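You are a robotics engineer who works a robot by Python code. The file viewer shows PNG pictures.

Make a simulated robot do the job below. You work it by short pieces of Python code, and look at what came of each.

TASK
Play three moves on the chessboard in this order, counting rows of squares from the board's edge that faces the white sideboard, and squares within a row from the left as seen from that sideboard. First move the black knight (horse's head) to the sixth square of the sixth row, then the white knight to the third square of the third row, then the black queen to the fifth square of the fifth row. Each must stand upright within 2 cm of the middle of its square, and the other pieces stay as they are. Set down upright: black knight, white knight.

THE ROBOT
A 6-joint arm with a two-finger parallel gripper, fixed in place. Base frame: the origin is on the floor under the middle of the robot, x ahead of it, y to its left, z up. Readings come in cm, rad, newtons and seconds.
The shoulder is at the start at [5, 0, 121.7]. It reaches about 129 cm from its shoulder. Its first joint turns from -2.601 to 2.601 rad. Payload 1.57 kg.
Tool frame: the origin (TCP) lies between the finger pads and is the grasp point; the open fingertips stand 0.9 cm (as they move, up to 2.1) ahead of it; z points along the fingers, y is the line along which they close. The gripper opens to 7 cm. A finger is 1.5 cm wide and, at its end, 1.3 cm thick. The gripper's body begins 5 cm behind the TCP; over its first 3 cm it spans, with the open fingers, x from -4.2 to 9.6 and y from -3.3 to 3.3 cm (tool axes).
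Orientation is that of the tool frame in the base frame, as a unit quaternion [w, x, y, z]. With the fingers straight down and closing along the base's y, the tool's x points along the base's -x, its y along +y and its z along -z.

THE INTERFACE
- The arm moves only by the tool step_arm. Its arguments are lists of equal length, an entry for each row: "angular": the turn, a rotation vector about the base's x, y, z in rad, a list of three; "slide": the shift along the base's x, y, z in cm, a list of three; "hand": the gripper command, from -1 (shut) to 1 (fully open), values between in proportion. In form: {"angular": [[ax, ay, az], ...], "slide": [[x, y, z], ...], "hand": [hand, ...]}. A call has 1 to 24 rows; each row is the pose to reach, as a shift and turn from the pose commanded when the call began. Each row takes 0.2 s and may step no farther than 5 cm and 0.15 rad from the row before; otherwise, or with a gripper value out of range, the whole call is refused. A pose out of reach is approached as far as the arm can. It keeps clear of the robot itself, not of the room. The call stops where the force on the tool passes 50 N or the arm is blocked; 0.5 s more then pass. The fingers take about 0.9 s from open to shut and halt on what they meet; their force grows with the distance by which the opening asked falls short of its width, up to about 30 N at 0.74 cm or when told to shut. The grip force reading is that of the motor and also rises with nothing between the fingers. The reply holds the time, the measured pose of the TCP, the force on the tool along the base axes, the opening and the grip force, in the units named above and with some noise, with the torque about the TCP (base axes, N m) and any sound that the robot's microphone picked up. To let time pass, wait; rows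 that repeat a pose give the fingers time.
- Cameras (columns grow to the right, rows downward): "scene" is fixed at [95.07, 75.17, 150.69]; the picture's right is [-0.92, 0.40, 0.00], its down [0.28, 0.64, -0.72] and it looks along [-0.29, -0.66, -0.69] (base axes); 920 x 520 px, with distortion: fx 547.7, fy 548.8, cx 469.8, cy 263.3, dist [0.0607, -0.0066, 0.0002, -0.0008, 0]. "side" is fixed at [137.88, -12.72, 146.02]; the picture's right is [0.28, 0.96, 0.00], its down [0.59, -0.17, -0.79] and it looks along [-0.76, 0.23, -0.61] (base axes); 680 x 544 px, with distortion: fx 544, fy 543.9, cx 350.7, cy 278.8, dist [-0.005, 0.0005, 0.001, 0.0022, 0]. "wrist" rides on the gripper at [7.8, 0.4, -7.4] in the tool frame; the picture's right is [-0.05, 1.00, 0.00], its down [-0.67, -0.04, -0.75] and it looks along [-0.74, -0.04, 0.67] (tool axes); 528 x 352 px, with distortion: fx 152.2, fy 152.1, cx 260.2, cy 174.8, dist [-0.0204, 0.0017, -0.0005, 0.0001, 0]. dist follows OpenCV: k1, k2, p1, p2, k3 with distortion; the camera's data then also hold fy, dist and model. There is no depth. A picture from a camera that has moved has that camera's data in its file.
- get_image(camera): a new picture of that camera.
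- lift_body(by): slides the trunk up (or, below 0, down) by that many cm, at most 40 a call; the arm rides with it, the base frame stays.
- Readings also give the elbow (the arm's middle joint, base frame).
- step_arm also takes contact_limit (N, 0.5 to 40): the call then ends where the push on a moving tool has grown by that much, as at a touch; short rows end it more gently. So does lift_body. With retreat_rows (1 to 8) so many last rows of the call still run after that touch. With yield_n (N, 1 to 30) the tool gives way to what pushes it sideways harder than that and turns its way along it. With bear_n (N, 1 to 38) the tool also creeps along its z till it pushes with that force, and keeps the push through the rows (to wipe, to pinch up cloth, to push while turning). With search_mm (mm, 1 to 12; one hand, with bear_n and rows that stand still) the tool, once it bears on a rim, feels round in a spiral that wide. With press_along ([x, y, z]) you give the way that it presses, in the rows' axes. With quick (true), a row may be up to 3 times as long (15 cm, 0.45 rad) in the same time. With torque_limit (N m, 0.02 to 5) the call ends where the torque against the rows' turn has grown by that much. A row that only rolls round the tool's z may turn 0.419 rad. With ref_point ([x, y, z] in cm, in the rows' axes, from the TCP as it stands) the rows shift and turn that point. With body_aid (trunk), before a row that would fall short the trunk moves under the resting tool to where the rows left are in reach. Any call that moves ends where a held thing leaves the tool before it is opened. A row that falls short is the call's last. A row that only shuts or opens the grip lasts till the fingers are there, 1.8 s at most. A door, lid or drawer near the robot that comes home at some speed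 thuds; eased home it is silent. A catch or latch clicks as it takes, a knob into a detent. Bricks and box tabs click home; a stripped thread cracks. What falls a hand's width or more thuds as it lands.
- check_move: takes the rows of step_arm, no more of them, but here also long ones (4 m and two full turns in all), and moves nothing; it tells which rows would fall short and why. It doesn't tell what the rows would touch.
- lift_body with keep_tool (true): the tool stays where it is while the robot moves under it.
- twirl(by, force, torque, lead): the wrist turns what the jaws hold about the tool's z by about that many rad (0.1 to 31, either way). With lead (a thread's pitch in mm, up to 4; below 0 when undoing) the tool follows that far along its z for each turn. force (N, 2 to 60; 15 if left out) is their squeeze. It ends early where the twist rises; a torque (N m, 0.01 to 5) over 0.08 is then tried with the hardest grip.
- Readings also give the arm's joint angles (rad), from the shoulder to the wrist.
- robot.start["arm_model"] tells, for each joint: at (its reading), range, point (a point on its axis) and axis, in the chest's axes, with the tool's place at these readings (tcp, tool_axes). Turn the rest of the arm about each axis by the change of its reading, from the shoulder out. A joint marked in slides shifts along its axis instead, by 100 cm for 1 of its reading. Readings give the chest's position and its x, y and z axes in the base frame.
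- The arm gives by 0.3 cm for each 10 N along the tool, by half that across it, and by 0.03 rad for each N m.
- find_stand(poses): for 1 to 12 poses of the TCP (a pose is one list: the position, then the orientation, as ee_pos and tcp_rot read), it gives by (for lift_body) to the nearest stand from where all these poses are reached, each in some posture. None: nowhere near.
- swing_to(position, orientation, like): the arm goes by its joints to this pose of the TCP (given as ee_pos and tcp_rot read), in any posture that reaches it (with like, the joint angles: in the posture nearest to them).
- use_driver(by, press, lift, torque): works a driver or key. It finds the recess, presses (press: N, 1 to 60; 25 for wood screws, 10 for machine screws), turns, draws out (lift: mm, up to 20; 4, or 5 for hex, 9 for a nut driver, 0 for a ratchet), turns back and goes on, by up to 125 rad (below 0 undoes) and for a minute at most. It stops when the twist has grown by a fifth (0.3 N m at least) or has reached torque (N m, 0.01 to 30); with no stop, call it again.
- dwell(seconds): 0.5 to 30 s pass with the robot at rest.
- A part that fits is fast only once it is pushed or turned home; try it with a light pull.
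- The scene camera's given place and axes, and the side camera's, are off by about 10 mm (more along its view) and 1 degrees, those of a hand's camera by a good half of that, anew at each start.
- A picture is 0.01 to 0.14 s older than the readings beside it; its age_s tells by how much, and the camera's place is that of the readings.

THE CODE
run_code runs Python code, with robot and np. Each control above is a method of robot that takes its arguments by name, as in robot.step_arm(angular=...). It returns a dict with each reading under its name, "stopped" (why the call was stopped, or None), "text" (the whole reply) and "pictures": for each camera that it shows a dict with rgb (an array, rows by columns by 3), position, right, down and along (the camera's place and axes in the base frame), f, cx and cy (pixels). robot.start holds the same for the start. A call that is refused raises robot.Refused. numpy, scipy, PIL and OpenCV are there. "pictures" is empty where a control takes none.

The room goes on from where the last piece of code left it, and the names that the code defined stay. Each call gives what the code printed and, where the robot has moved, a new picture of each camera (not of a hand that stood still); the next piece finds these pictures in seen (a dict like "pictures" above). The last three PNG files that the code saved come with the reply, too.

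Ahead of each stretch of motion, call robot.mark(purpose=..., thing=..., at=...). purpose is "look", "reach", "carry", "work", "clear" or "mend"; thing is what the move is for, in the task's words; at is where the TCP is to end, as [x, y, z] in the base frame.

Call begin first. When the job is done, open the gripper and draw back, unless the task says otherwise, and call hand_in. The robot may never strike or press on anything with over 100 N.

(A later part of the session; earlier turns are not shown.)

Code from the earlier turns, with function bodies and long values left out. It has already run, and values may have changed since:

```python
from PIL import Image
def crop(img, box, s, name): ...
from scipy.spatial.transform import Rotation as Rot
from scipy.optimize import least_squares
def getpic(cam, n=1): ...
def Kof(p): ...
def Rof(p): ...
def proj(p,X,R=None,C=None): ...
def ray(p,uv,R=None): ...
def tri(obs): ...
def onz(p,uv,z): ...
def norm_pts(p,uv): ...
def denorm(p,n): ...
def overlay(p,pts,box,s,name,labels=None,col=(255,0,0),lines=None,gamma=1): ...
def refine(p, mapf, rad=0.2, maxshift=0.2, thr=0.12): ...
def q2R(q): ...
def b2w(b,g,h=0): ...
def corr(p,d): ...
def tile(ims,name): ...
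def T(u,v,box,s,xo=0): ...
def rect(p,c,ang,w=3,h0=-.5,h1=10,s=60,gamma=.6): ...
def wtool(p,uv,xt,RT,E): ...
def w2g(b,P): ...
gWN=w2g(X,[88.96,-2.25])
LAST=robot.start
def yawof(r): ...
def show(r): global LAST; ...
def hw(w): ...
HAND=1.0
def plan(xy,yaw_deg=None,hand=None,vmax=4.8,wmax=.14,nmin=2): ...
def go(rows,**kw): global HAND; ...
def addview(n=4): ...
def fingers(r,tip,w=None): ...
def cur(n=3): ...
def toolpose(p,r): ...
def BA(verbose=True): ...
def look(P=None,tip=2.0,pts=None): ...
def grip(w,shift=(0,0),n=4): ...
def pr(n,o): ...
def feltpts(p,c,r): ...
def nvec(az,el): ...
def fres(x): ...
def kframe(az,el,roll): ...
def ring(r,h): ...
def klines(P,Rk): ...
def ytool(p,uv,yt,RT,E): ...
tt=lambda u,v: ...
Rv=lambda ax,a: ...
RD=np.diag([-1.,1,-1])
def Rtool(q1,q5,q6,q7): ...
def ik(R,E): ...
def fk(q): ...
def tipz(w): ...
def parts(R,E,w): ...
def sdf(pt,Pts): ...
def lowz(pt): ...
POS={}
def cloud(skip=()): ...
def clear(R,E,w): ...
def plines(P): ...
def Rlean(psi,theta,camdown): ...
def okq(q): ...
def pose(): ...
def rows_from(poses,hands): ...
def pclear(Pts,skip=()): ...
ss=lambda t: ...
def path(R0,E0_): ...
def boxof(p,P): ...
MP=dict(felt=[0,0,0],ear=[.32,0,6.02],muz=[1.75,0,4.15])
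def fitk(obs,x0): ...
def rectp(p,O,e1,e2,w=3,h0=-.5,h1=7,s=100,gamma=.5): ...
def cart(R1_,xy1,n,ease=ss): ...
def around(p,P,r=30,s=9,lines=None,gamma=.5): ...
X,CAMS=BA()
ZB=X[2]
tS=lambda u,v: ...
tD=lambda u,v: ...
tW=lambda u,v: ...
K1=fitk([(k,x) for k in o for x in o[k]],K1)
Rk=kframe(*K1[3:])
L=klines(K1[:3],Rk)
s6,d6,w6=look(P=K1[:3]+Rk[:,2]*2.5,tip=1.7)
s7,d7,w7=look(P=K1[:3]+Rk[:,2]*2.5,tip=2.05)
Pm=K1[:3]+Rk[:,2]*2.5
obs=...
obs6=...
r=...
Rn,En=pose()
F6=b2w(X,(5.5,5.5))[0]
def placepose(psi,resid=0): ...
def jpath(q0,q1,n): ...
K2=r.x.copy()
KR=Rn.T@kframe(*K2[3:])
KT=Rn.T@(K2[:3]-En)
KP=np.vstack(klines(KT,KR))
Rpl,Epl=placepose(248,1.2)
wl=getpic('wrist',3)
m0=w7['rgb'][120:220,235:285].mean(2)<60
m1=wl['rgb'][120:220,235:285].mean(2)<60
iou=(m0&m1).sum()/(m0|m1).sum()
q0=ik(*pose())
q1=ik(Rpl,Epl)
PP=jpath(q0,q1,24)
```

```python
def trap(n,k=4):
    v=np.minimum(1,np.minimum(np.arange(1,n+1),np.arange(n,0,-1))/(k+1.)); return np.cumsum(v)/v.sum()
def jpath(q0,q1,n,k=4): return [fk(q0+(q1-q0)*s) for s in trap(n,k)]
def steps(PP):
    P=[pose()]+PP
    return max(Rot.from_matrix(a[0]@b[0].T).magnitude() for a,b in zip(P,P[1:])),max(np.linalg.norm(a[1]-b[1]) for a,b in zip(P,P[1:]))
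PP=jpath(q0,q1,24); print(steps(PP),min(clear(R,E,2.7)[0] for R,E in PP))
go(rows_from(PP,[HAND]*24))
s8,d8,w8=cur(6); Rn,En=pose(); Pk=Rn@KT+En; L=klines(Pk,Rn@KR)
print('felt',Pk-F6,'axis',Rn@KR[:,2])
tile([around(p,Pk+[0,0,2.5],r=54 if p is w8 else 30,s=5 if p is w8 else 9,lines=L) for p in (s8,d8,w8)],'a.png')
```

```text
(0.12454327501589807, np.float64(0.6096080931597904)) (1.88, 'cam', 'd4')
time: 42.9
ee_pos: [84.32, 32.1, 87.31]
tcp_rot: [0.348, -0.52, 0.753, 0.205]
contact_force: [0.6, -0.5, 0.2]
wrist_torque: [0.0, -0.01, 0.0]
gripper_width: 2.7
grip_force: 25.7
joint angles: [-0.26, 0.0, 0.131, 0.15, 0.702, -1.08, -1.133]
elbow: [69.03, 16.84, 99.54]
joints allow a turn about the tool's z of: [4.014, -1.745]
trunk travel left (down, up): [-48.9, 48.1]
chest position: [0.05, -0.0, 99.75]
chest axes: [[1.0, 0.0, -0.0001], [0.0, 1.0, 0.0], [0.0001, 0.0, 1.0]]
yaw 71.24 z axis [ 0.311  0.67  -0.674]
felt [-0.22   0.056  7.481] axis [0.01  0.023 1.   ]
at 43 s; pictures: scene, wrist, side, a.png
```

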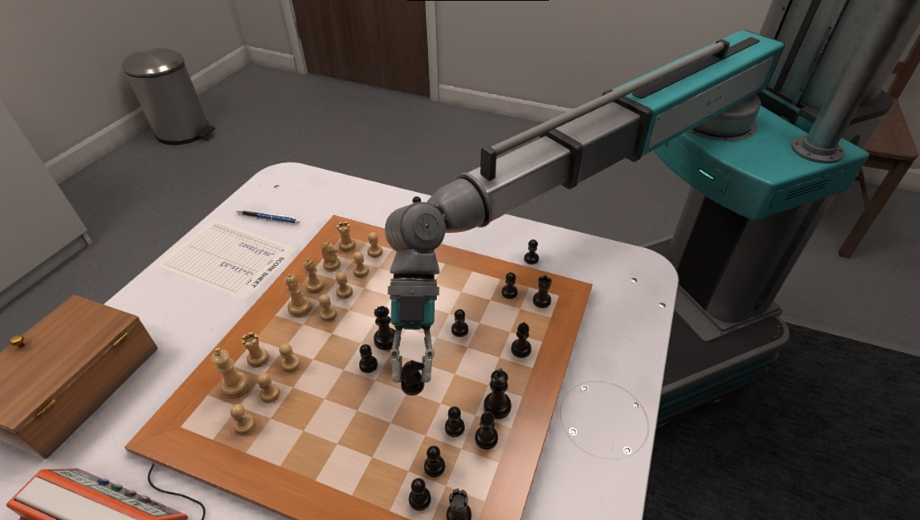

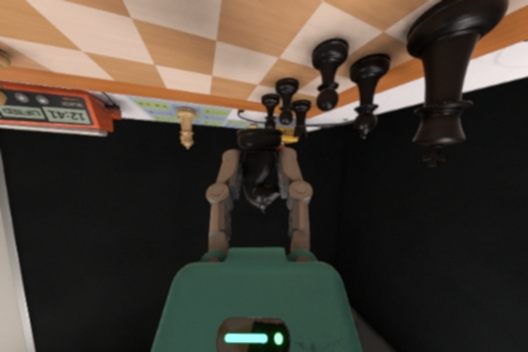

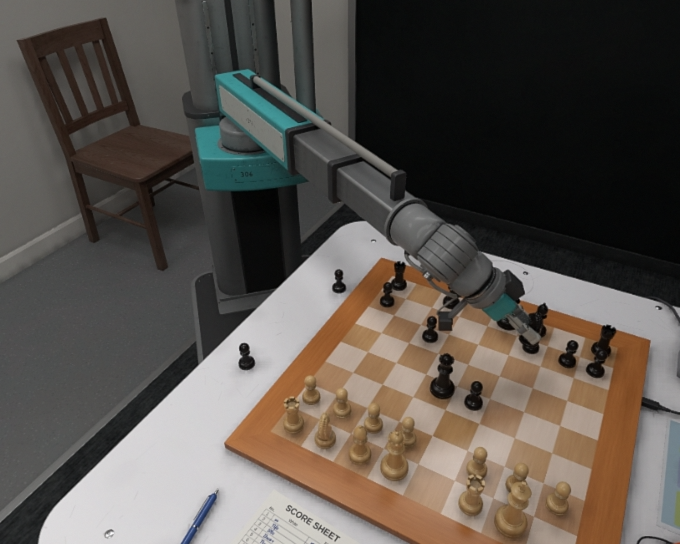

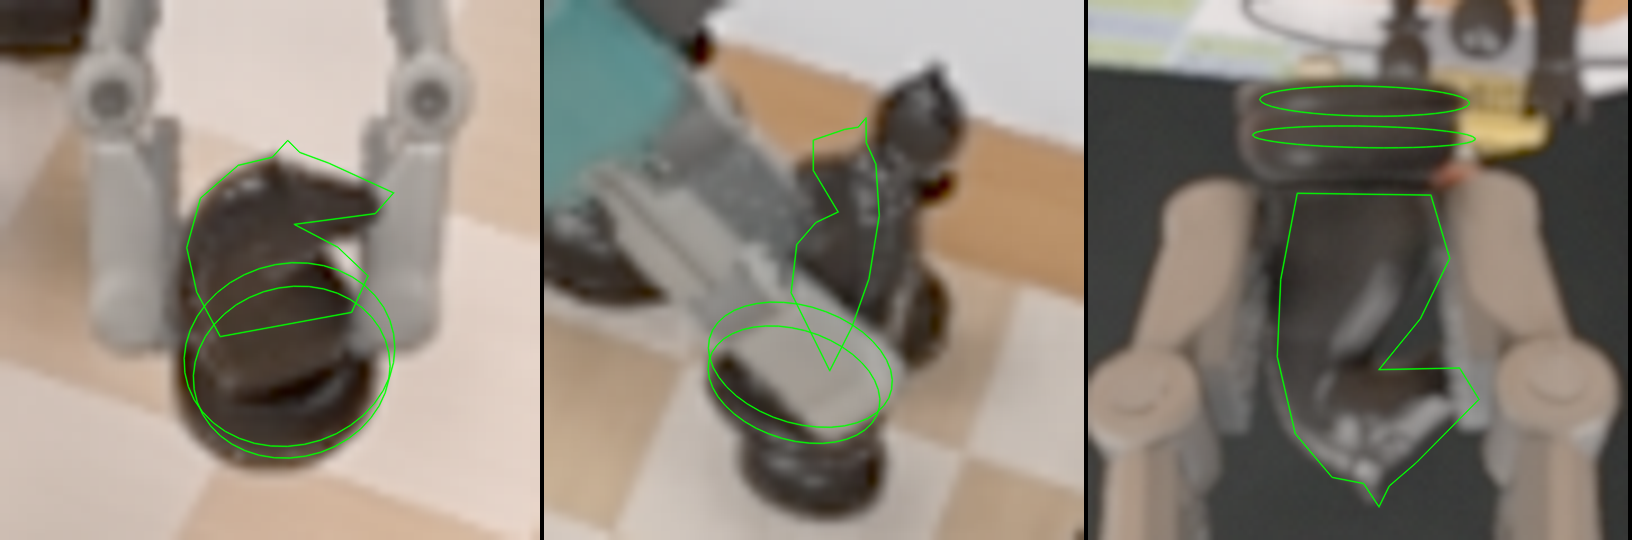

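```python
print([clear(Rn,En-[0,0,d],2.7) for d in (2,4,6,7.5)], clear(Rn,En-[0,0,7.5],5.2))
show(robot.lift_body(by=-7.7,contact_limit=2.5))
s9,d9,w9=cur(6); Rn,En=pose(); Pk=Rn@KT+En; L=klines(Pk,Rn@KR)
print('felt',Pk-F6,'axis',Rn@KR[:,2])
tile([around(p,Pk+[0,0,2.5],r=54 if p is w9 else 30,s=5 if p is w9 else 9) for p in (s9,d9,w9)],'a.png')
```

```text
[((3.5, 'cam', 'd4'), (6.77, 'cam')), ((2.71, 'finger', 'f7'), (4.77, 'cam')), ((2.35, 'finger', 'f7'), (2.77, 'cam')), ((2.28, 'finger', 'f7'), (1.27, 'cam'))] ((1.59, 'finger', 'f7'), (1.27, 'cam'))
time: 47.8
ee_pos: [84.52, 32.09, 80.17]
tcp_rot: [0.348, -0.521, 0.752, 0.206]
contact_force: [-0.1, 0.0, 1.3]
wrist_torque: [0.05, 0.04, 0.0]
gripper_width: 2.7
grip_force: 25.2
joint angles: [-0.26, 0.0, 0.133, 0.15, 0.703, -1.079, -1.134]
elbow: [69.12, 16.88, 92.28]
trunk travel left (down, up): [-41.8, 55.2]
chest position: [0.0, -0.07, 92.64]
chest axes: [[1.0, 0.0, 0.0], [0.0, 1.0, 0.0], [0.0, 0.0, 1.0]]
stopped: the force on the tool changed by as much as was asked; the commanded pose is now the measured one
yaw 71.4 z axis [ 0.309  0.672 -0.673]
felt [-0.023  0.051  0.342] axis [0.01  0.022 1.   ]
at 48 s; pictures: scene, wrist, side, a.png
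```

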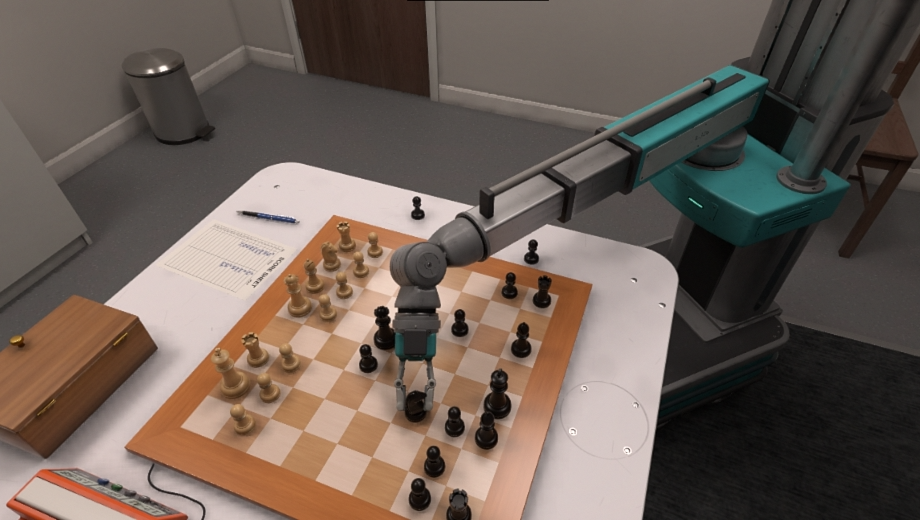

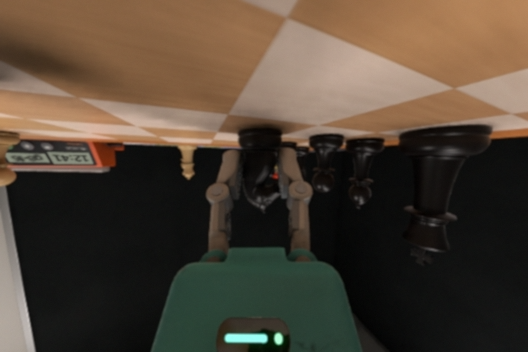

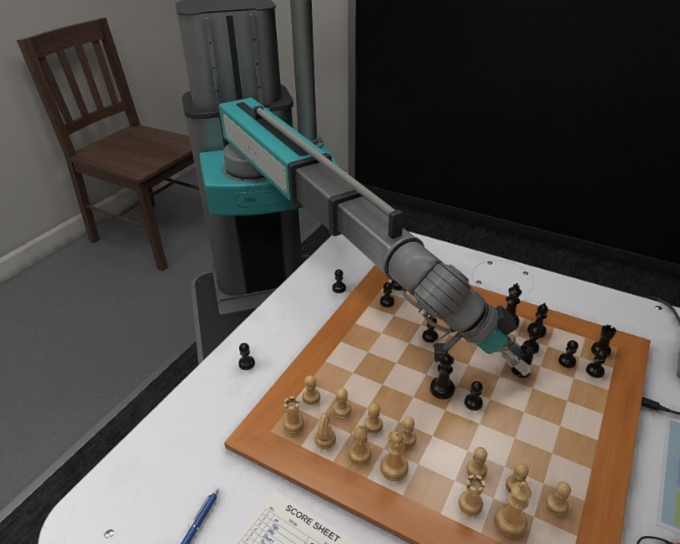

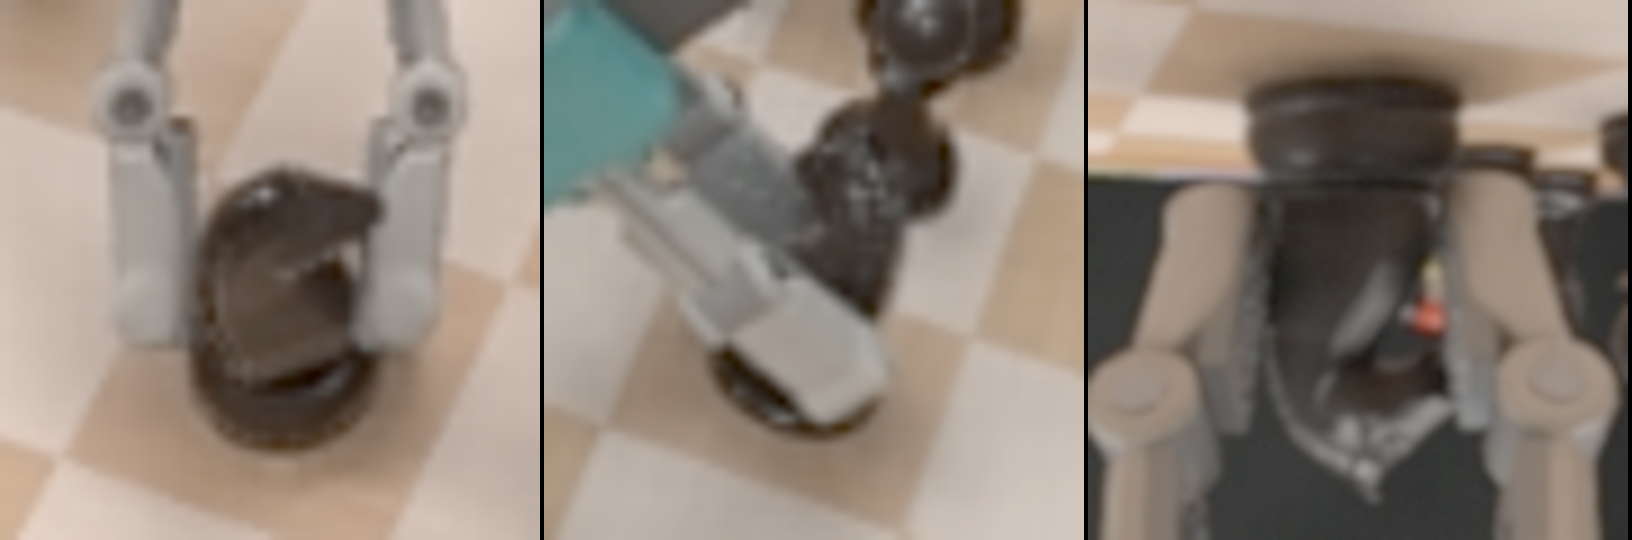

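```python
robot.mark(purpose='clear',thing='black knight',at=(En+[0,0,12.5]).tolist())
grip(5.0,n=4)
wq=getpic('wrist',2); overlay(wq,[],(190,100,330,240),4,'b.png',gamma=.5)
assert LAST['gripper_width']>4.6
show(robot.lift_body(by=12.5))
s10,d10,w10=cur(6); s0,d0=CAMS[:2]
a=np.hstack([overlay(p,[],(395,375,505,515),7,None,gamma=.6) for p in (s0,s10)])
b=np.hstack([overlay(p,[],(500,300,610,385),7,None,gamma=.6) for p in (d0,d10)])
Image.fromarray(a).save('a.png'); Image.fromarray(b).save('c.png')
```

```text
time: 49.1
ee_pos: [84.53, 32.09, 80.15]
tcp_rot: [0.348, -0.521, 0.751, 0.206]
contact_force: [-0.2, -1.2, -0.6]
mean force: [-0.29, 0.32, 0.21]
wrist_torque: [0.02, -0.02, -0.02]
gripper_width: 4.99
grip_force: 0.1
joint angles: [-0.26, 0.0, 0.133, 0.15, 0.703, -1.079, -1.134]
elbow: [69.12, 16.88, 92.28]
joints allow a turn about the tool's z of: [4.014, -1.745]
trunk travel left (down, up): [-41.8, 55.2]
chest position: [0.01, -0.07, 92.64]
chest axes: [[1.0, 0.0, -0.0001], [0.0, 1.0, 0.0], [0.0001, 0.0, 1.0]]
yaw 71.5 z axis [ 0.308  0.673 -0.673]
time: 51.1
ee_pos: [84.49, 32.18, 92.45]
tcp_rot: [0.348, -0.52, 0.753, 0.205]
contact_force: [1.4, 1.0, -0.3]
wrist_torque: [0.0, 0.03, 0.02]
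gripper_width: 4.99
grip_force: 0.1
joint angles: [-0.26, 0.0, 0.133, 0.15, 0.702, -1.079, -1.133]
elbow: [69.07, 17.05, 104.97]
trunk travel left (down, up): [-54.3, 42.7]
chest position: [-0.08, -0.06, 105.05]
chest axes: [[1.0, 0.0, -0.0001], [0.0, 1.0, 0.0], [0.0001, 0.0, 1.0]]
yaw 71.24 z axis [ 0.311  0.67  -0.674]
at 51 s; pictures: scene, wrist, side, b.png, a.png, c.png
```

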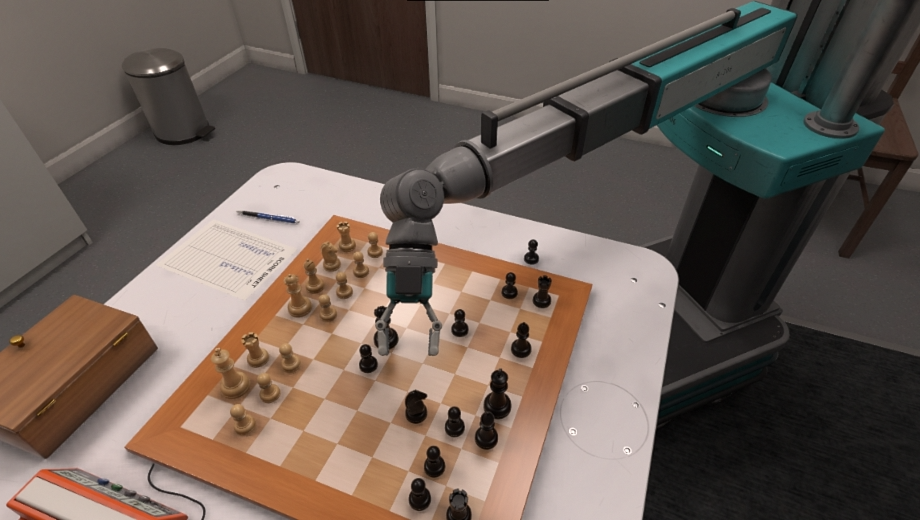

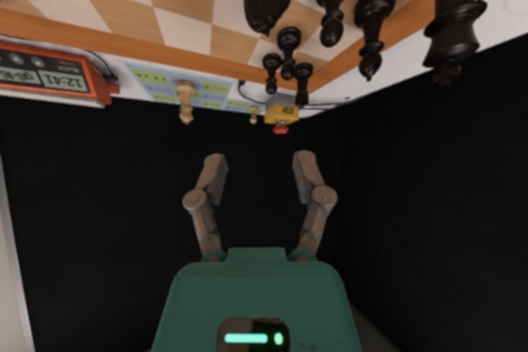

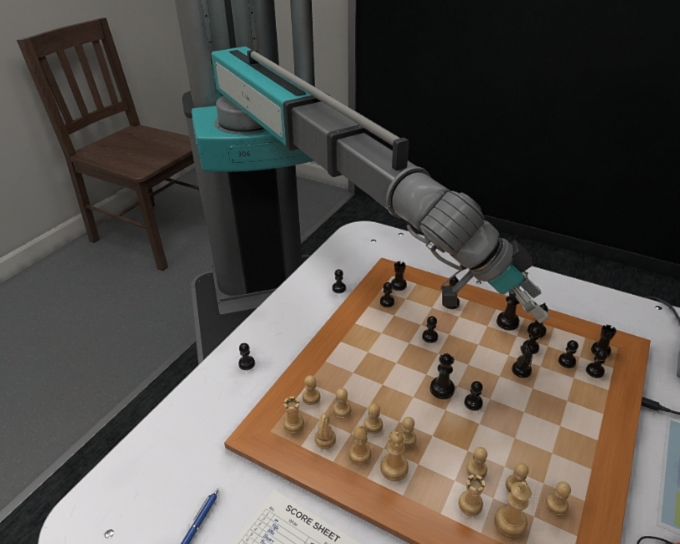

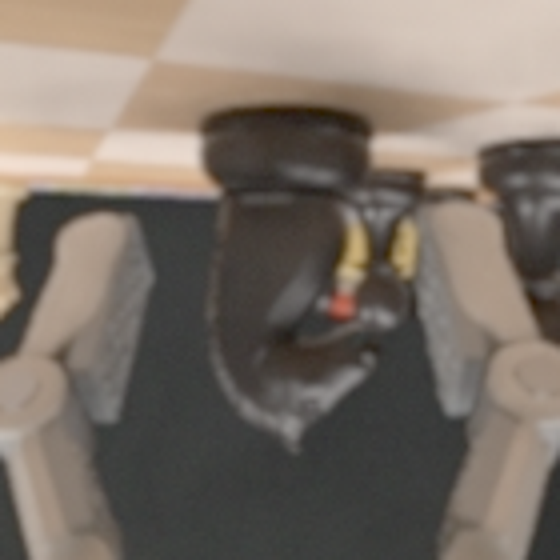

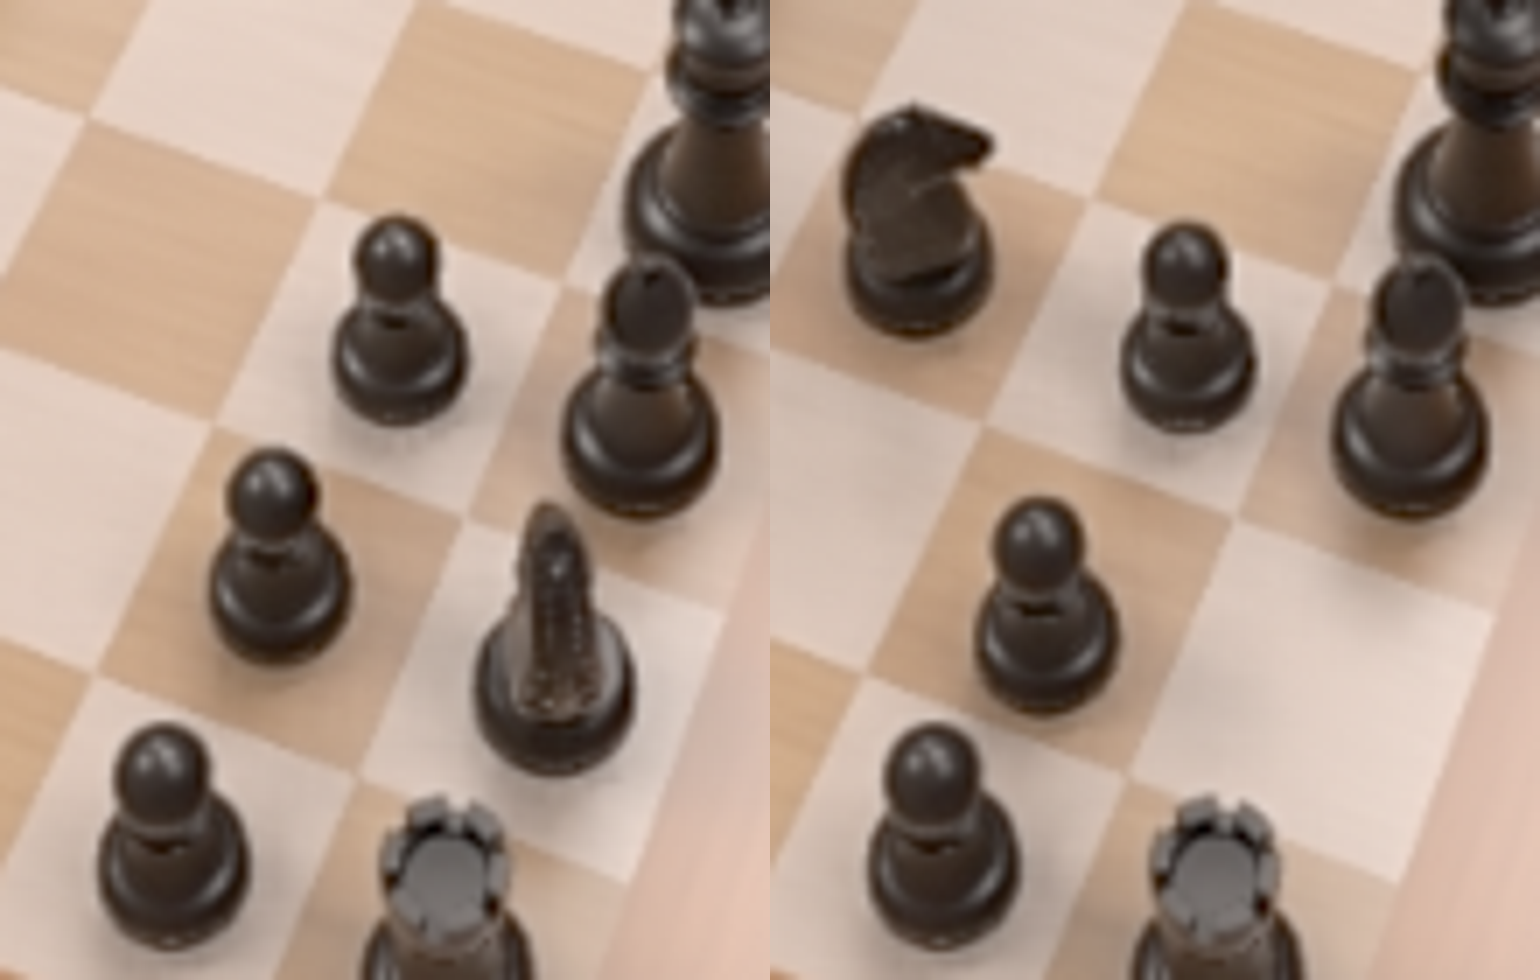

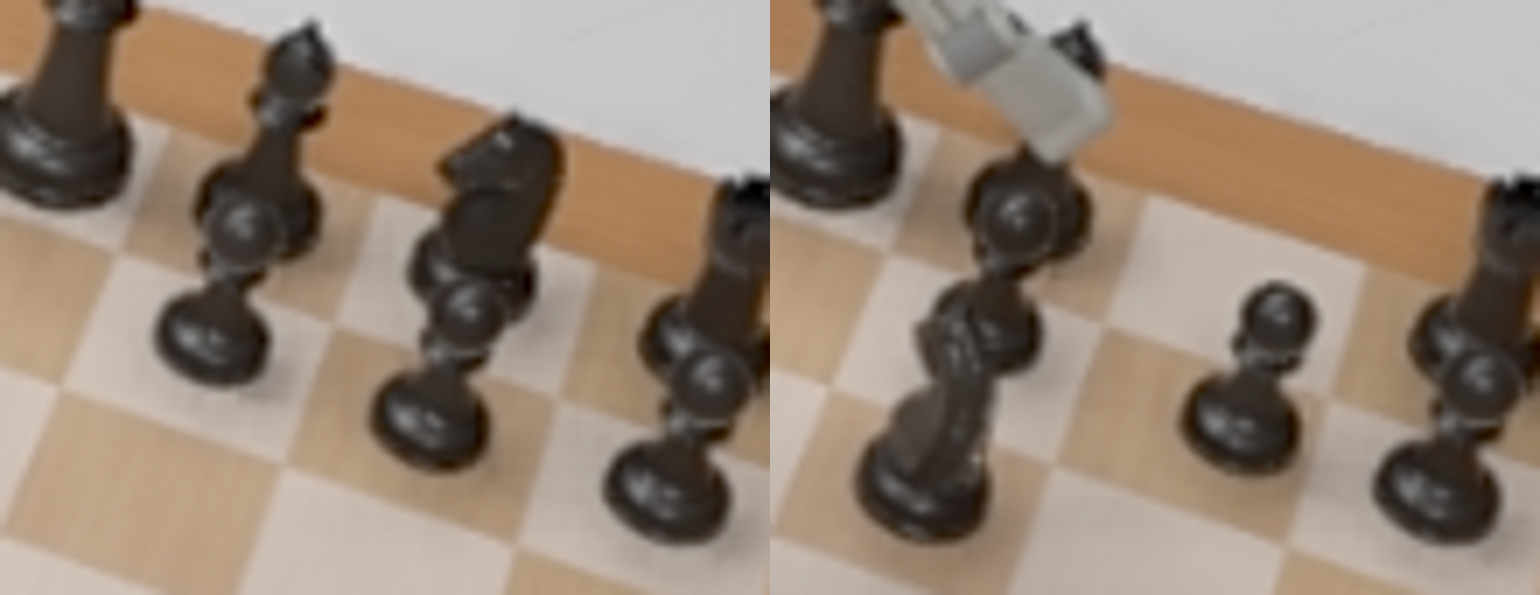

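```python
tS=lambda p,u,v,o=0:(p,T(u,v,(395,375),7,o)); tD=lambda p,u,v,o=0:(p,T(u,v,(500,300),7,o))
g7a=pr('g7 before',[tS(s0,280,595),tD(d0,430,420)]); g7b=pr('g7 now',[tS(s10,1047,643,770),tD(d10,1241,423,770)])
g7h=pr('g7 head now',[tS(s10,1039,544,770),tD(d10,1279,318,770)])
pr('f7 before',[tS(s0,397,259),tD(d0,242,226)]); pr('f7 now',[tS(s10,1186,265,770),tD(d10,1017,216,770)])
bn=pr('knight',[tS(s10,919,268,770),tD(d10,923,485,770)]); print(F6)
POS['f6']=('n',np.r_[bn[:2],ZB]); gp=(g7b[:2]+g7h[:2])/2; POS['g7']=('p',np.r_[gp,ZB]); CL=cloud()
Rg=Rv([0,0,1],np.radians(70))@RD; Eg=np.r_[gp,ZB+4.65]
q0=ik(*pose()); q1=ik(Rg,Eg); dz=q1[5]-q0[5]; q1[5]=q0[5]; PP=jpath(q0,q1,12,3); ws=5.0-1.2*trap(12,3)
c=min(clear(R,E,w)[0] for (R,E),w in zip(PP,ws)); print(steps(PP),c,dz)
CL=cloud(('g7',)); c2=clear(Rg,Eg,3.8); print(c2)
assert c[0]>1.5 and c2[0][0]>1
robot.mark(purpose='mend',thing='black pawn',at=Eg.tolist())
go(rows_from(PP,[hw(w) for w in ws]))
err=pose()[1][:2]-gp; print('err',err); assert np.linalg.norm(err)<.35
show(robot.lift_body(by=float(Eg[2]-LAST['ee_pos'][2])))
_=look(tip=1.9)
```

```text
g7 before [84.9  40.93  0.36] [array([ 0.2, -0.3]), array([0.2, 0.2])]
g7 now [85.3  41.82  0.39] [array([ 0.2, -0.3]), array([0.2, 0.2])]
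g7 head now [85.33 41.74  4.13] [array([-0.1,  0.1]), array([-0.1, -0.1])]
f7 before [80.85 37.26  4.23] [array([ 0.2, -0.3]), array([0.2, 0.2])]
f7 now [80.57 37.55  4.25] [array([ 0.1, -0.2]), array([0.1, 0.1])]
knight [84.88 33.25  0.38] [array([ 0.2, -0.2]), array([0.2, 0.2])]
[84.865 32.999 76.67 ]
(0.09546703675862564, np.float64(1.5917192197751304)) (3.22, 'finger', 'g7') -5.062087600783201
((2.18, 'finger', 'h7'), (5.83, 'knuckle'))
time: 54.0
ee_pos: [85.38, 41.71, 86.48]
tcp_rot: [-0.002, -0.575, 0.818, 0.0]
contact_force: [1.2, -0.5, 0.4]
wrist_torque: [-0.04, -0.02, -0.01]
gripper_width: 3.65
grip_force: 0.1
joint angles: [-0.48, 0.0, 0.204, 0.222, 0.0, -1.573, -0.747]
elbow: [76.32, 36.85, 104.9]
joints allow a turn about the tool's z of: [3.665, -2.269]
trunk travel left (down, up): [-54.3, 42.7]
chest position: [0.05, -0.02, 105.09]
chest axes: [[1.0, 0.0, -0.0002], [0.0, 1.0, -0.0001], [0.0002, 0.0001, 1.0]]
yaw 70.21 z axis [-0.003 -0.002 -1.   ]
err [ 0.066 -0.067]
time: 54.9
ee_pos: [85.39, 41.68, 81.2]
tcp_rot: [-0.001, -0.575, 0.818, 0.001]
contact_force: [-0.1, -0.6, -0.5]
wrist_torque: [0.02, -0.01, -0.03]
gripper_width: 3.65
grip_force: 0.0
joint angles: [-0.478, 0.0, 0.204, 0.222, 0.002, -1.573, -0.749]
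elbow: [76.45, 36.95, 99.47]
trunk travel left (down, up): [-49.2, 47.8]
chest position: [0.1, 0.04, 99.91]
chest axes: [[1.0, 0.0, -0.0003], [0.0, 1.0, -0.0001], [0.0003, 0.0001, 1.0]]
yaw 70.21 z axis [-0.003  0.    -1.   ]
at 55 s; pictures: scene, wrist, side, a.png, b.png
```

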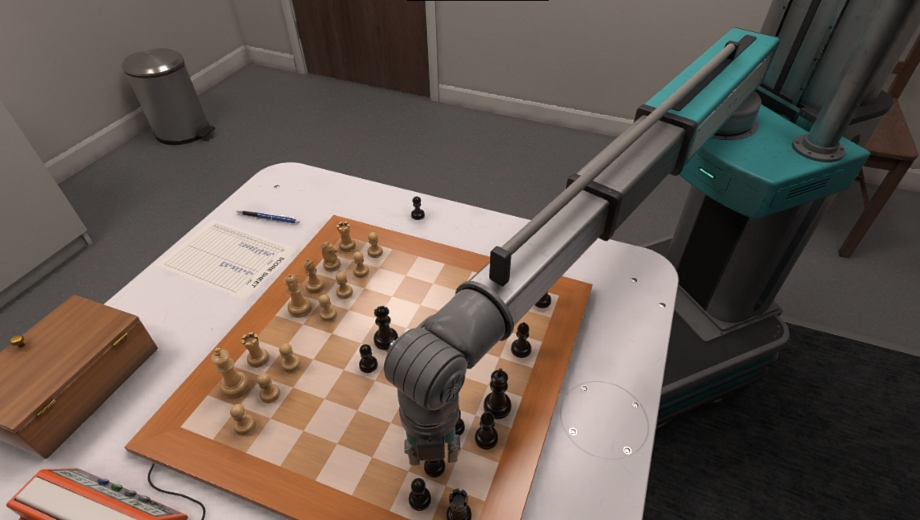

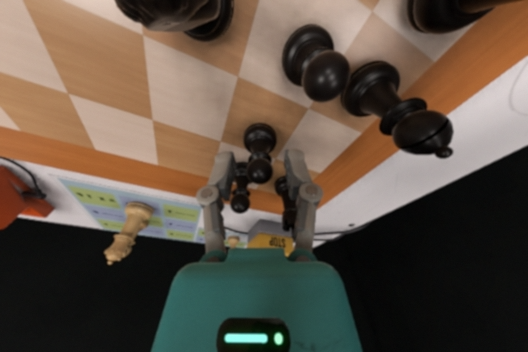

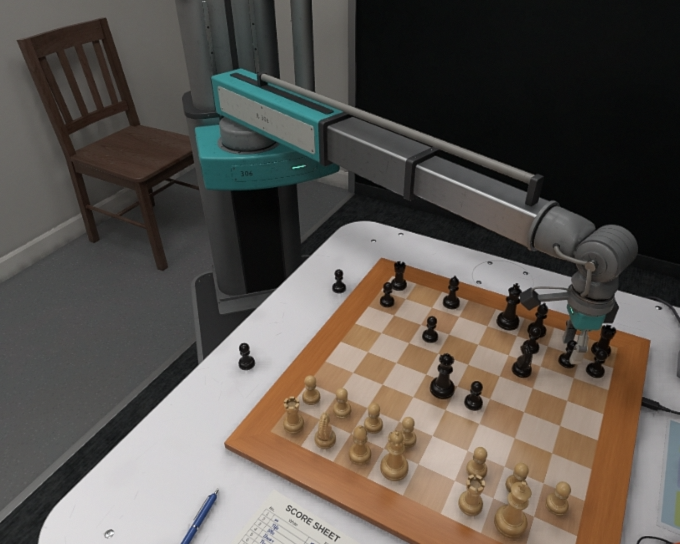

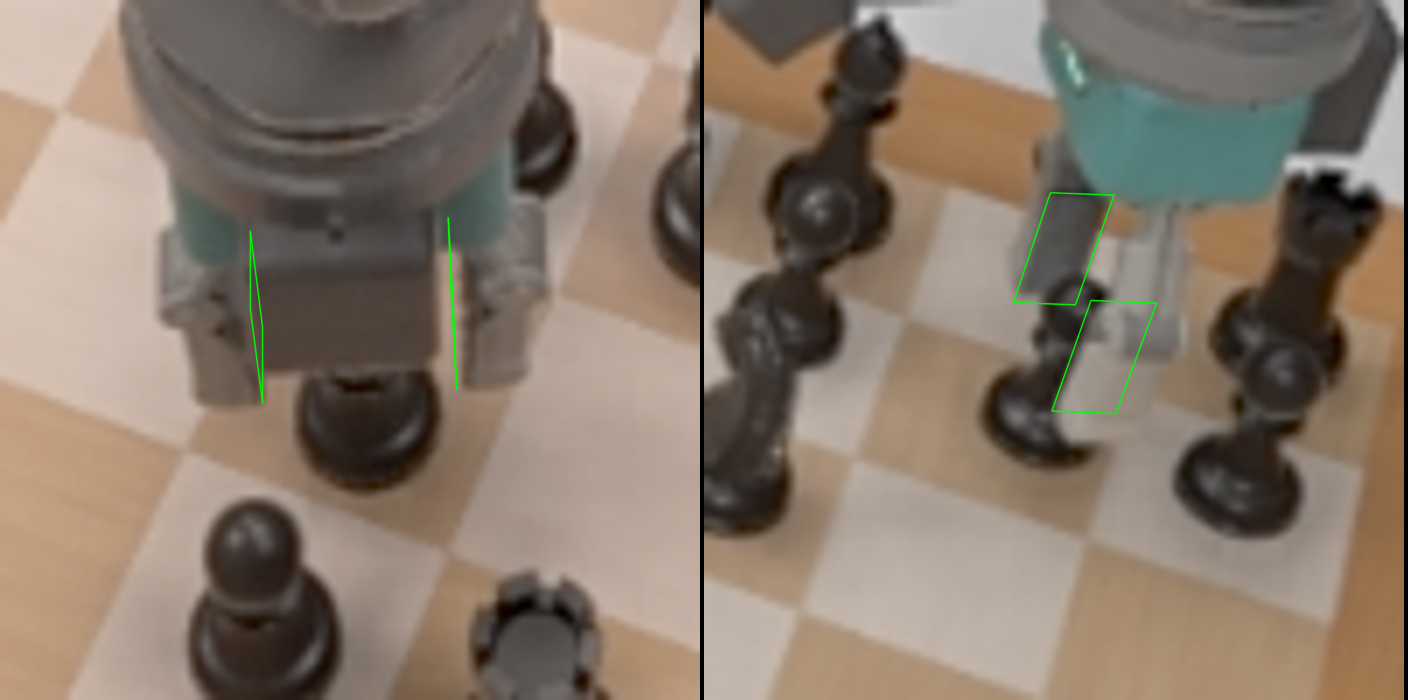

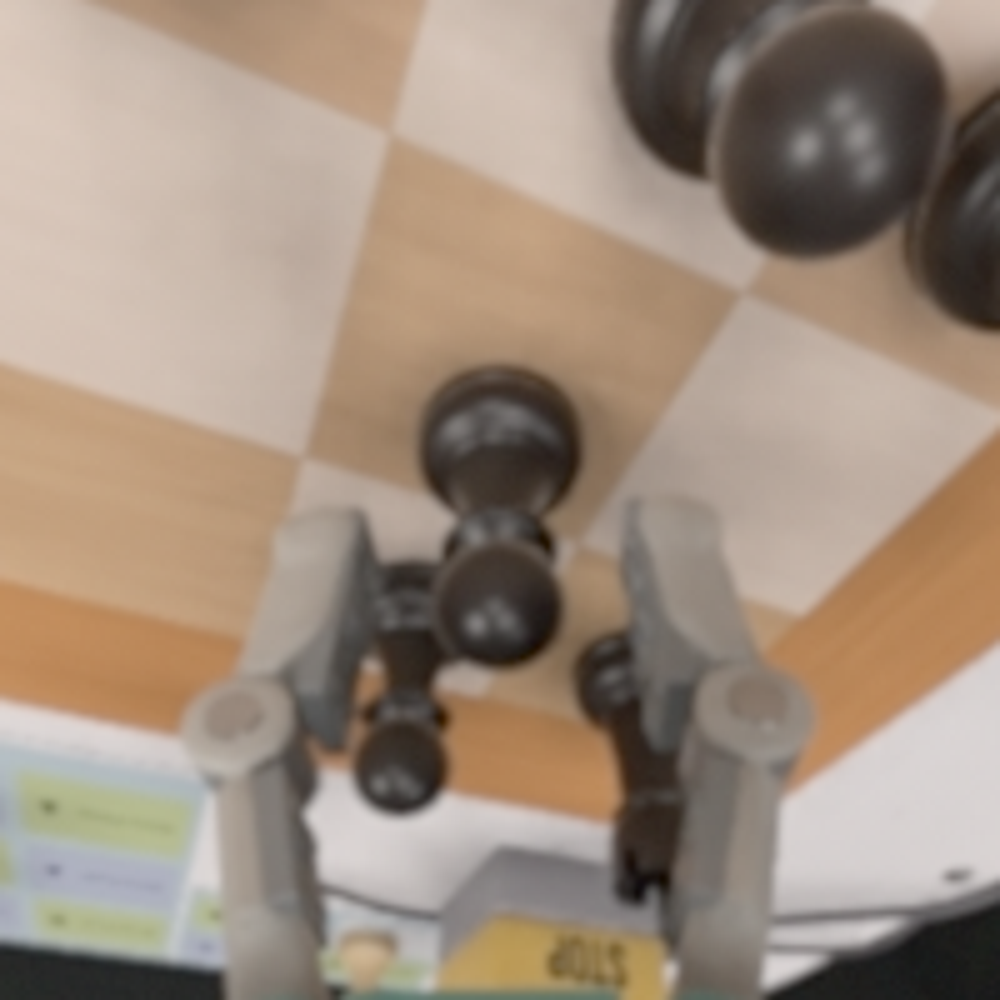

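```python
sh=g7a[:2]-g7b[:2]; E_=pose()[1]
robot.mark(purpose='mend',thing='black pawn',at=[float(E_[0]+sh[0]),float(E_[1]+sh[1]),float(E_[2])])
grip(1.25,n=3)
assert LAST['grip_force']>6 and LAST['gripper_width']>1.45
show(robot.lift_body(by=0.4))
go(dict(angular=[[0,0,0]]*2,slide=[[float(sh[0]*k),float(sh[1]*k),0] for k in (.5,1)],hand=[HAND]*2))
show(robot.lift_body(by=-0.45,contact_limit=2.5))
_=look(tip=2.05)
```

```text
time: 56.6
ee_pos: [85.42, 41.68, 81.44]
tcp_rot: [-0.002, -0.575, 0.818, 0.0]
contact_force: [0.1, -0.3, 0.0]
mean force: [0.0, 0.23, 0.24]
wrist_torque: [-0.01, 0.0, 0.03]
gripper_width: 1.8
grip_force: 17.2
joint angles: [-0.478, 0.0, 0.204, 0.222, 0.0, -1.573, -0.749]
elbow: [76.56, 37.16, 99.79]
joints allow a turn about the tool's z of: [3.665, -2.269]
trunk travel left (down, up): [-49.2, 47.8]
chest position: [-0.02, 0.01, 100.12]
chest axes: [[1.0, 0.0, -0.0001], [0.0, 1.0, 0.0], [0.0001, 0.0, 1.0]]
yaw 70.21 z axis [-0.003 -0.002 -1.   ]
time: 57.2
ee_pos: [85.43, 41.76, 81.78]
tcp_rot: [-0.002, -0.575, 0.818, 0.0]
contact_force: [-0.2, 0.4, 0.3]
wrist_torque: [0.03, -0.02, 0.0]
gripper_width: 1.8
grip_force: 17.0
joint angles: [-0.478, 0.0, 0.204, 0.222, 0.002, -1.573, -0.749]
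elbow: [76.48, 37.12, 100.01]
trunk travel left (down, up): [-49.6, 47.4]
chest position: [-0.08, -0.02, 100.26]
chest axes: [[1.0, 0.0, 0.0], [0.0, 1.0, 0.0], [0.0, 0.0, 1.0]]
yaw 70.21 z axis [-0.003 -0.002 -1.   ]
time: 58.0
ee_pos: [84.97, 40.71, 81.66]
tcp_rot: [-0.001, -0.575, 0.818, 0.001]
contact_force: [0.3, 0.7, 0.3]
wrist_torque: [-0.01, 0.03, -0.02]
gripper_width: 1.8
grip_force: 17.0
joint angles: [-0.471, 0.0, 0.201, 0.218, 0.002, -1.573, -0.756]
elbow: [76.22, 36.43, 100.1]
joints allow a turn about the tool's z of: [3.665, -2.269]
trunk travel left (down, up): [-49.6, 47.4]
chest position: [-0.07, -0.01, 100.23]
chest axes: [[1.0, 0.0, -0.0001], [0.0, 1.0, -0.0001], [0.0001, 0.0001, 1.0]]
yaw 70.21 z axis [-0.003  0.    -1.   ]
time: 59.1
ee_pos: [85.04, 40.84, 81.26]
tcp_rot: [-0.002, -0.575, 0.818, 0.0]
contact_force: [0.6, -0.2, 1.9]
wrist_torque: [-0.01, -0.01, -0.01]
gripper_width: 1.8
grip_force: 17.0
joint angles: [-0.471, 0.0, 0.201, 0.218, 0.0, -1.573, -0.756]
elbow: [76.21, 36.43, 99.61]
trunk travel left (down, up): [-49.2, 47.8]
chest position: [-0.09, 0.07, 99.99]
chest axes: [[1.0, 0.0, 0.0001], [0.0, 1.0, 0.0], [-0.0001, 0.0, 1.0]]
stopped: the force on the tool changed by as much as was asked; the commanded pose is now the measured one
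yaw 70.21 z axis [-0.003 -0.002 -1.   ]
at 59 s; pictures: scene, wrist, side, a.png, b.png
```

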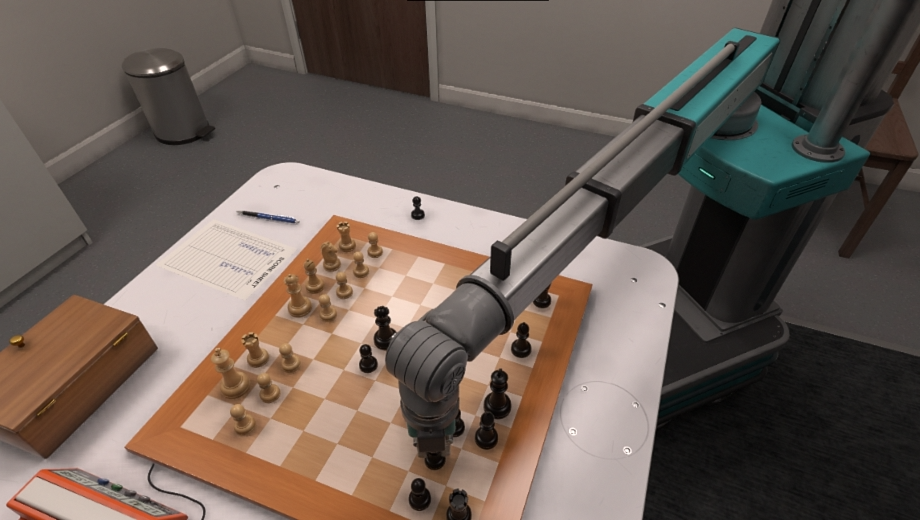

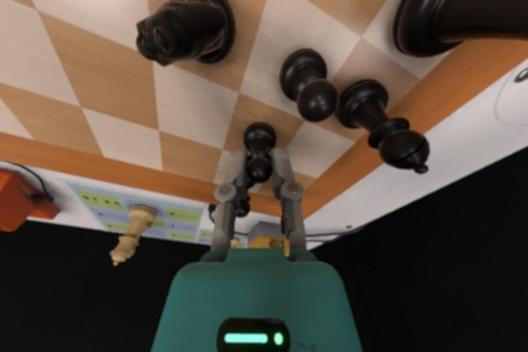

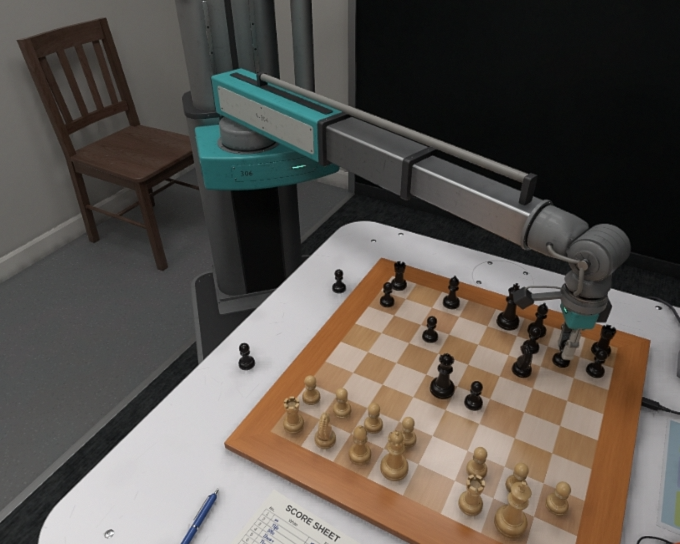

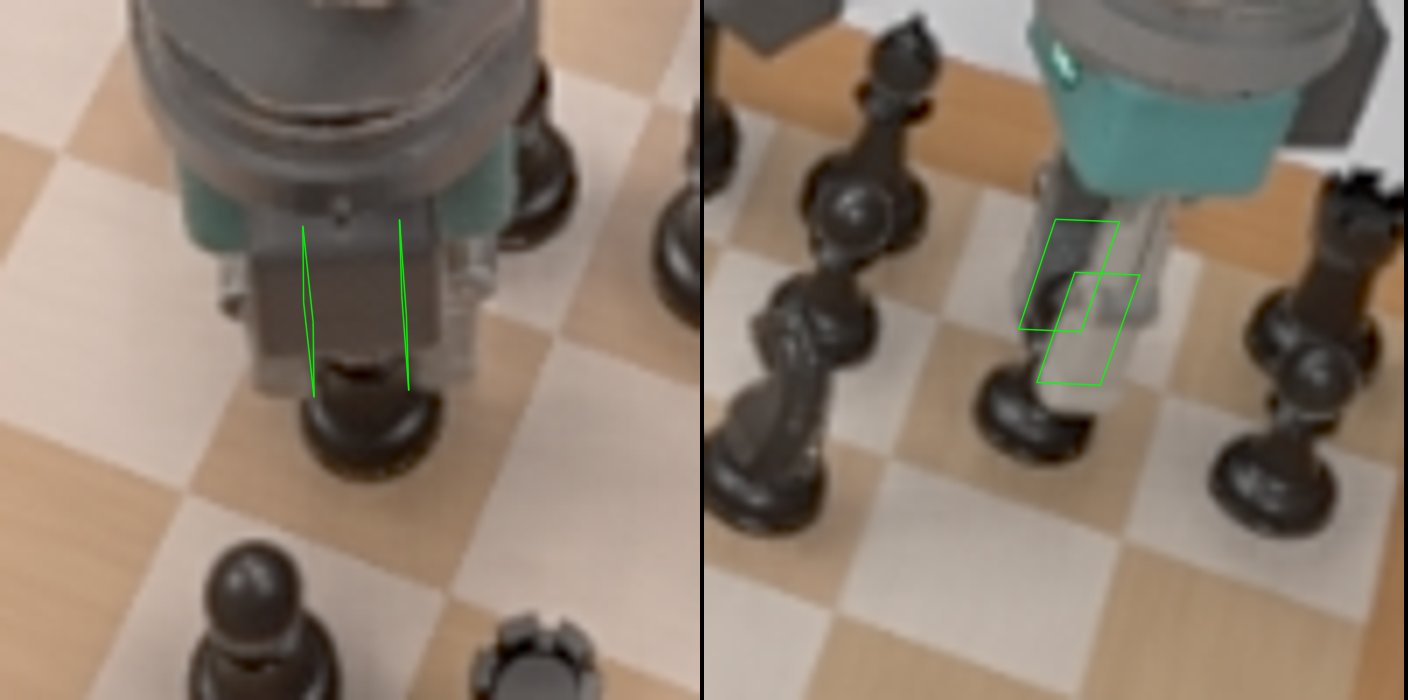

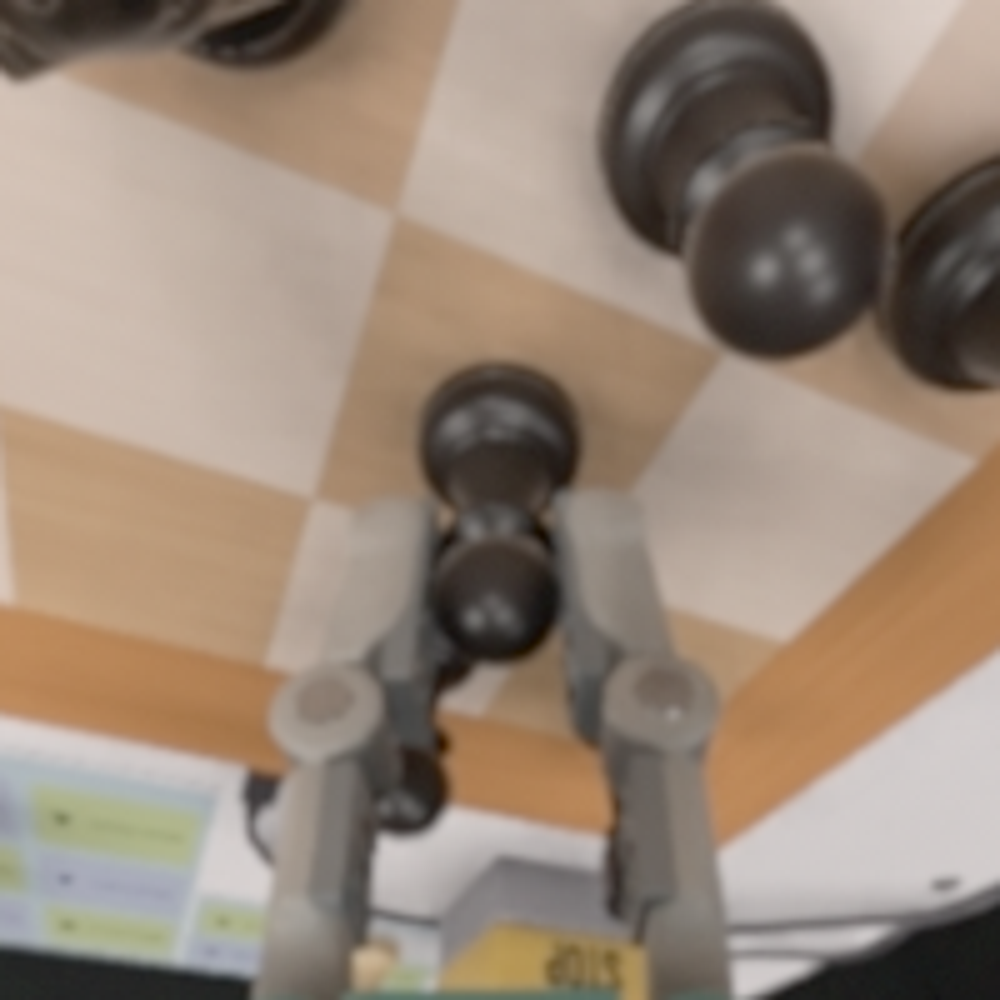

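```python
POS['g7']=('p',np.r_[g7a[:2],ZB])
t0=lambda a,b:[(s0,T(*a,(110,180),3)),(d0,T(*b,(210,240),3))]
for sq,a,b in (('a1',(711,193),(250,552)),('c1',(612,314),(449,642)),('b2',(752,270),(396,508)),('a2',(795,211),(303,468)),('c2',(702,331),(489,550)),('d2',(653,396),(590,597)),('d1',(568,377),(552,682))):
    P=pr(sq,t0(a,b)); print('   nominal',POS[sq][1][:2]); POS[sq]=(POS[sq][0],np.r_[P[:2],ZB])
wn=b2w(X,gWN)[0]; Rw=Rv([0,0,1],np.radians(-23.4))@RD; Ew=wn+[0,0,3.85]
CL=cloud(('b1',)); print(wn,[clear(Rw,Ew,w) for w in (3.4,3.8)]); CL=cloud()
E_=pose()[1]
robot.mark(purpose='clear',thing='black pawn',at=(E_+[0,0,7.5]).tolist())
grip(3.6,n=3)
assert LAST['gripper_width']>3.2
show(robot.lift_body(by=7.5))
R0,E0_=pose(); a=np.radians(-23.4)-yawof(LAST)
PP=[(Rv([0,0,1],a*s)@R0,np.r_[E0_[:2]+(wn[:2]-E0_[:2])*s,E0_[2]]) for s in trap(16,4)]
c=min(clear(R,E,3.6)[0] for R,E in PP); print(steps(PP),c); assert c[0]>1.3
robot.mark(purpose='reach',thing='white knight',at=Ew.tolist())
go(rows_from(PP,[HAND]*16))
s11,d11,w11=cur(5); L=klines(wn,kframe(66.6,90,0)); Rn,En=pose(); print('err',En-wn)
L+=plines([p for p in parts(Rn,np.r_[En[:2],Ew[2]],3.6) if p[0]=='finger'])
tile([around(p,wn+[0,0,2.5],r=45,s=6,lines=L,gamma=1) for p in (s11,d11,w11)],'a.png')
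```

```text
a1 [84.87 -6.24  0.49] [array([-0.2,  0.3]), array([-0.2, -0.3])]
   nominal [84.885 -6.002]
c1 [92.95  1.91  0.61] [array([-0.,  0.]), array([-0. , -0.1])]
   nominal [92.675  1.793]
b2 [84.39  1.66  0.58] [array([-0.2,  0.2]), array([-0.2, -0.3])]
   nominal [84.883  1.791]
a2 [80.43 -2.39  0.59] [array([-0.1,  0.2]), array([-0.1, -0.2])]
   nominal [80.988 -2.107]
c2 [88.44  5.47  0.69] [array([-0.,  0.]), array([-0., -0.])]
   nominal [88.778  5.688]
d2 [92.35  9.34  0.65] [array([-0.6,  0.7]), array([-0.7, -0.8])]
   nominal [92.673  9.585]
d1 [96.37  5.91  0.64] [array([-0.3,  0.3]), array([-0.3, -0.4])]
   nominal [96.57  5.69]
[88.833 -2.227 76.67 ] [((0.84, 'knuckle', 'a1'), (4.98, 'knuckle')), ((0.7, 'knuckle', 'a1'), (5.03, 'knuckle'))]
time: 60.2
ee_pos: [85.07, 40.86, 81.29]
tcp_rot: [-0.001, -0.575, 0.818, -0.001]
contact_force: [0.4, -0.1, 0.5]
mean force: [-0.14, 0.01, 0.58]
wrist_torque: [0.04, 0.01, 0.02]
gripper_width: 3.62
grip_force: 0.0
joint angles: [-0.471, 0.0, 0.201, 0.218, 0.0, -1.573, -0.756]
elbow: [76.22, 36.27, 99.8]
joints allow a turn about the tool's z of: [3.665, -2.094]
trunk travel left (down, up): [-49.2, 47.8]
chest position: [0.1, 0.06, 100.06]
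chest axes: [[1.0, 0.0, -0.0002], [0.0, 1.0, -0.0001], [0.0002, 0.0001, 1.0]]
yaw 70.21 z axis [-0.    -0.003 -1.   ]
time: 61.6
ee_pos: [84.81, 40.79, 88.79]
tcp_rot: [-0.001, -0.575, 0.818, -0.001]
contact_force: [0.0, -0.1, -0.4]
wrist_torque: [0.01, 0.05, -0.01]
gripper_width: 3.62
grip_force: 0.0
joint angles: [-0.471, 0.0, 0.199, 0.218, 0.0, -1.573, -0.754]
elbow: [75.92, 36.19, 107.38]
trunk travel left (down, up): [-56.7, 40.3]
chest position: [-0.02, 0.07, 107.36]
chest axes: [[1.0, 0.0, -0.0002], [0.0, 1.0, -0.0001], [0.0002, 0.0001, 1.0]]
yaw 70.21 z axis [-0.    -0.003 -1.   ]
(0.13614925881309073, np.float64(3.600387875050441)) (2.0, 'finger', 'd4')
time: 65.2
ee_pos: [88.91, -2.36, 88.87]
tcp_rot: [-0.002, 0.202, 0.979, 0.003]
contact_force: [-0.2, -0.6, -0.3]
wrist_torque: [0.0, 0.05, 0.02]
gripper_width: 3.62
grip_force: 0.1
joint angles: [0.03, 0.0, 0.173, 0.188, 0.007, -1.574, 0.375]
elbow: [78.79, -2.32, 107.33]
joints allow a turn about the tool's z of: [2.618, -3.316]
trunk travel left (down, up): [-56.7, 40.3]
chest position: [0.04, -0.08, 107.54]
chest axes: [[1.0, 0.0, -0.0001], [0.0, 1.0, -0.0001], [0.0001, 0.0001, 1.0]]
yaw -23.32 z axis [-0.003  0.007 -1.   ]
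err [ 0.077 -0.133 12.2  ]
at 65 s; pictures: scene, wrist, side, a.png
```

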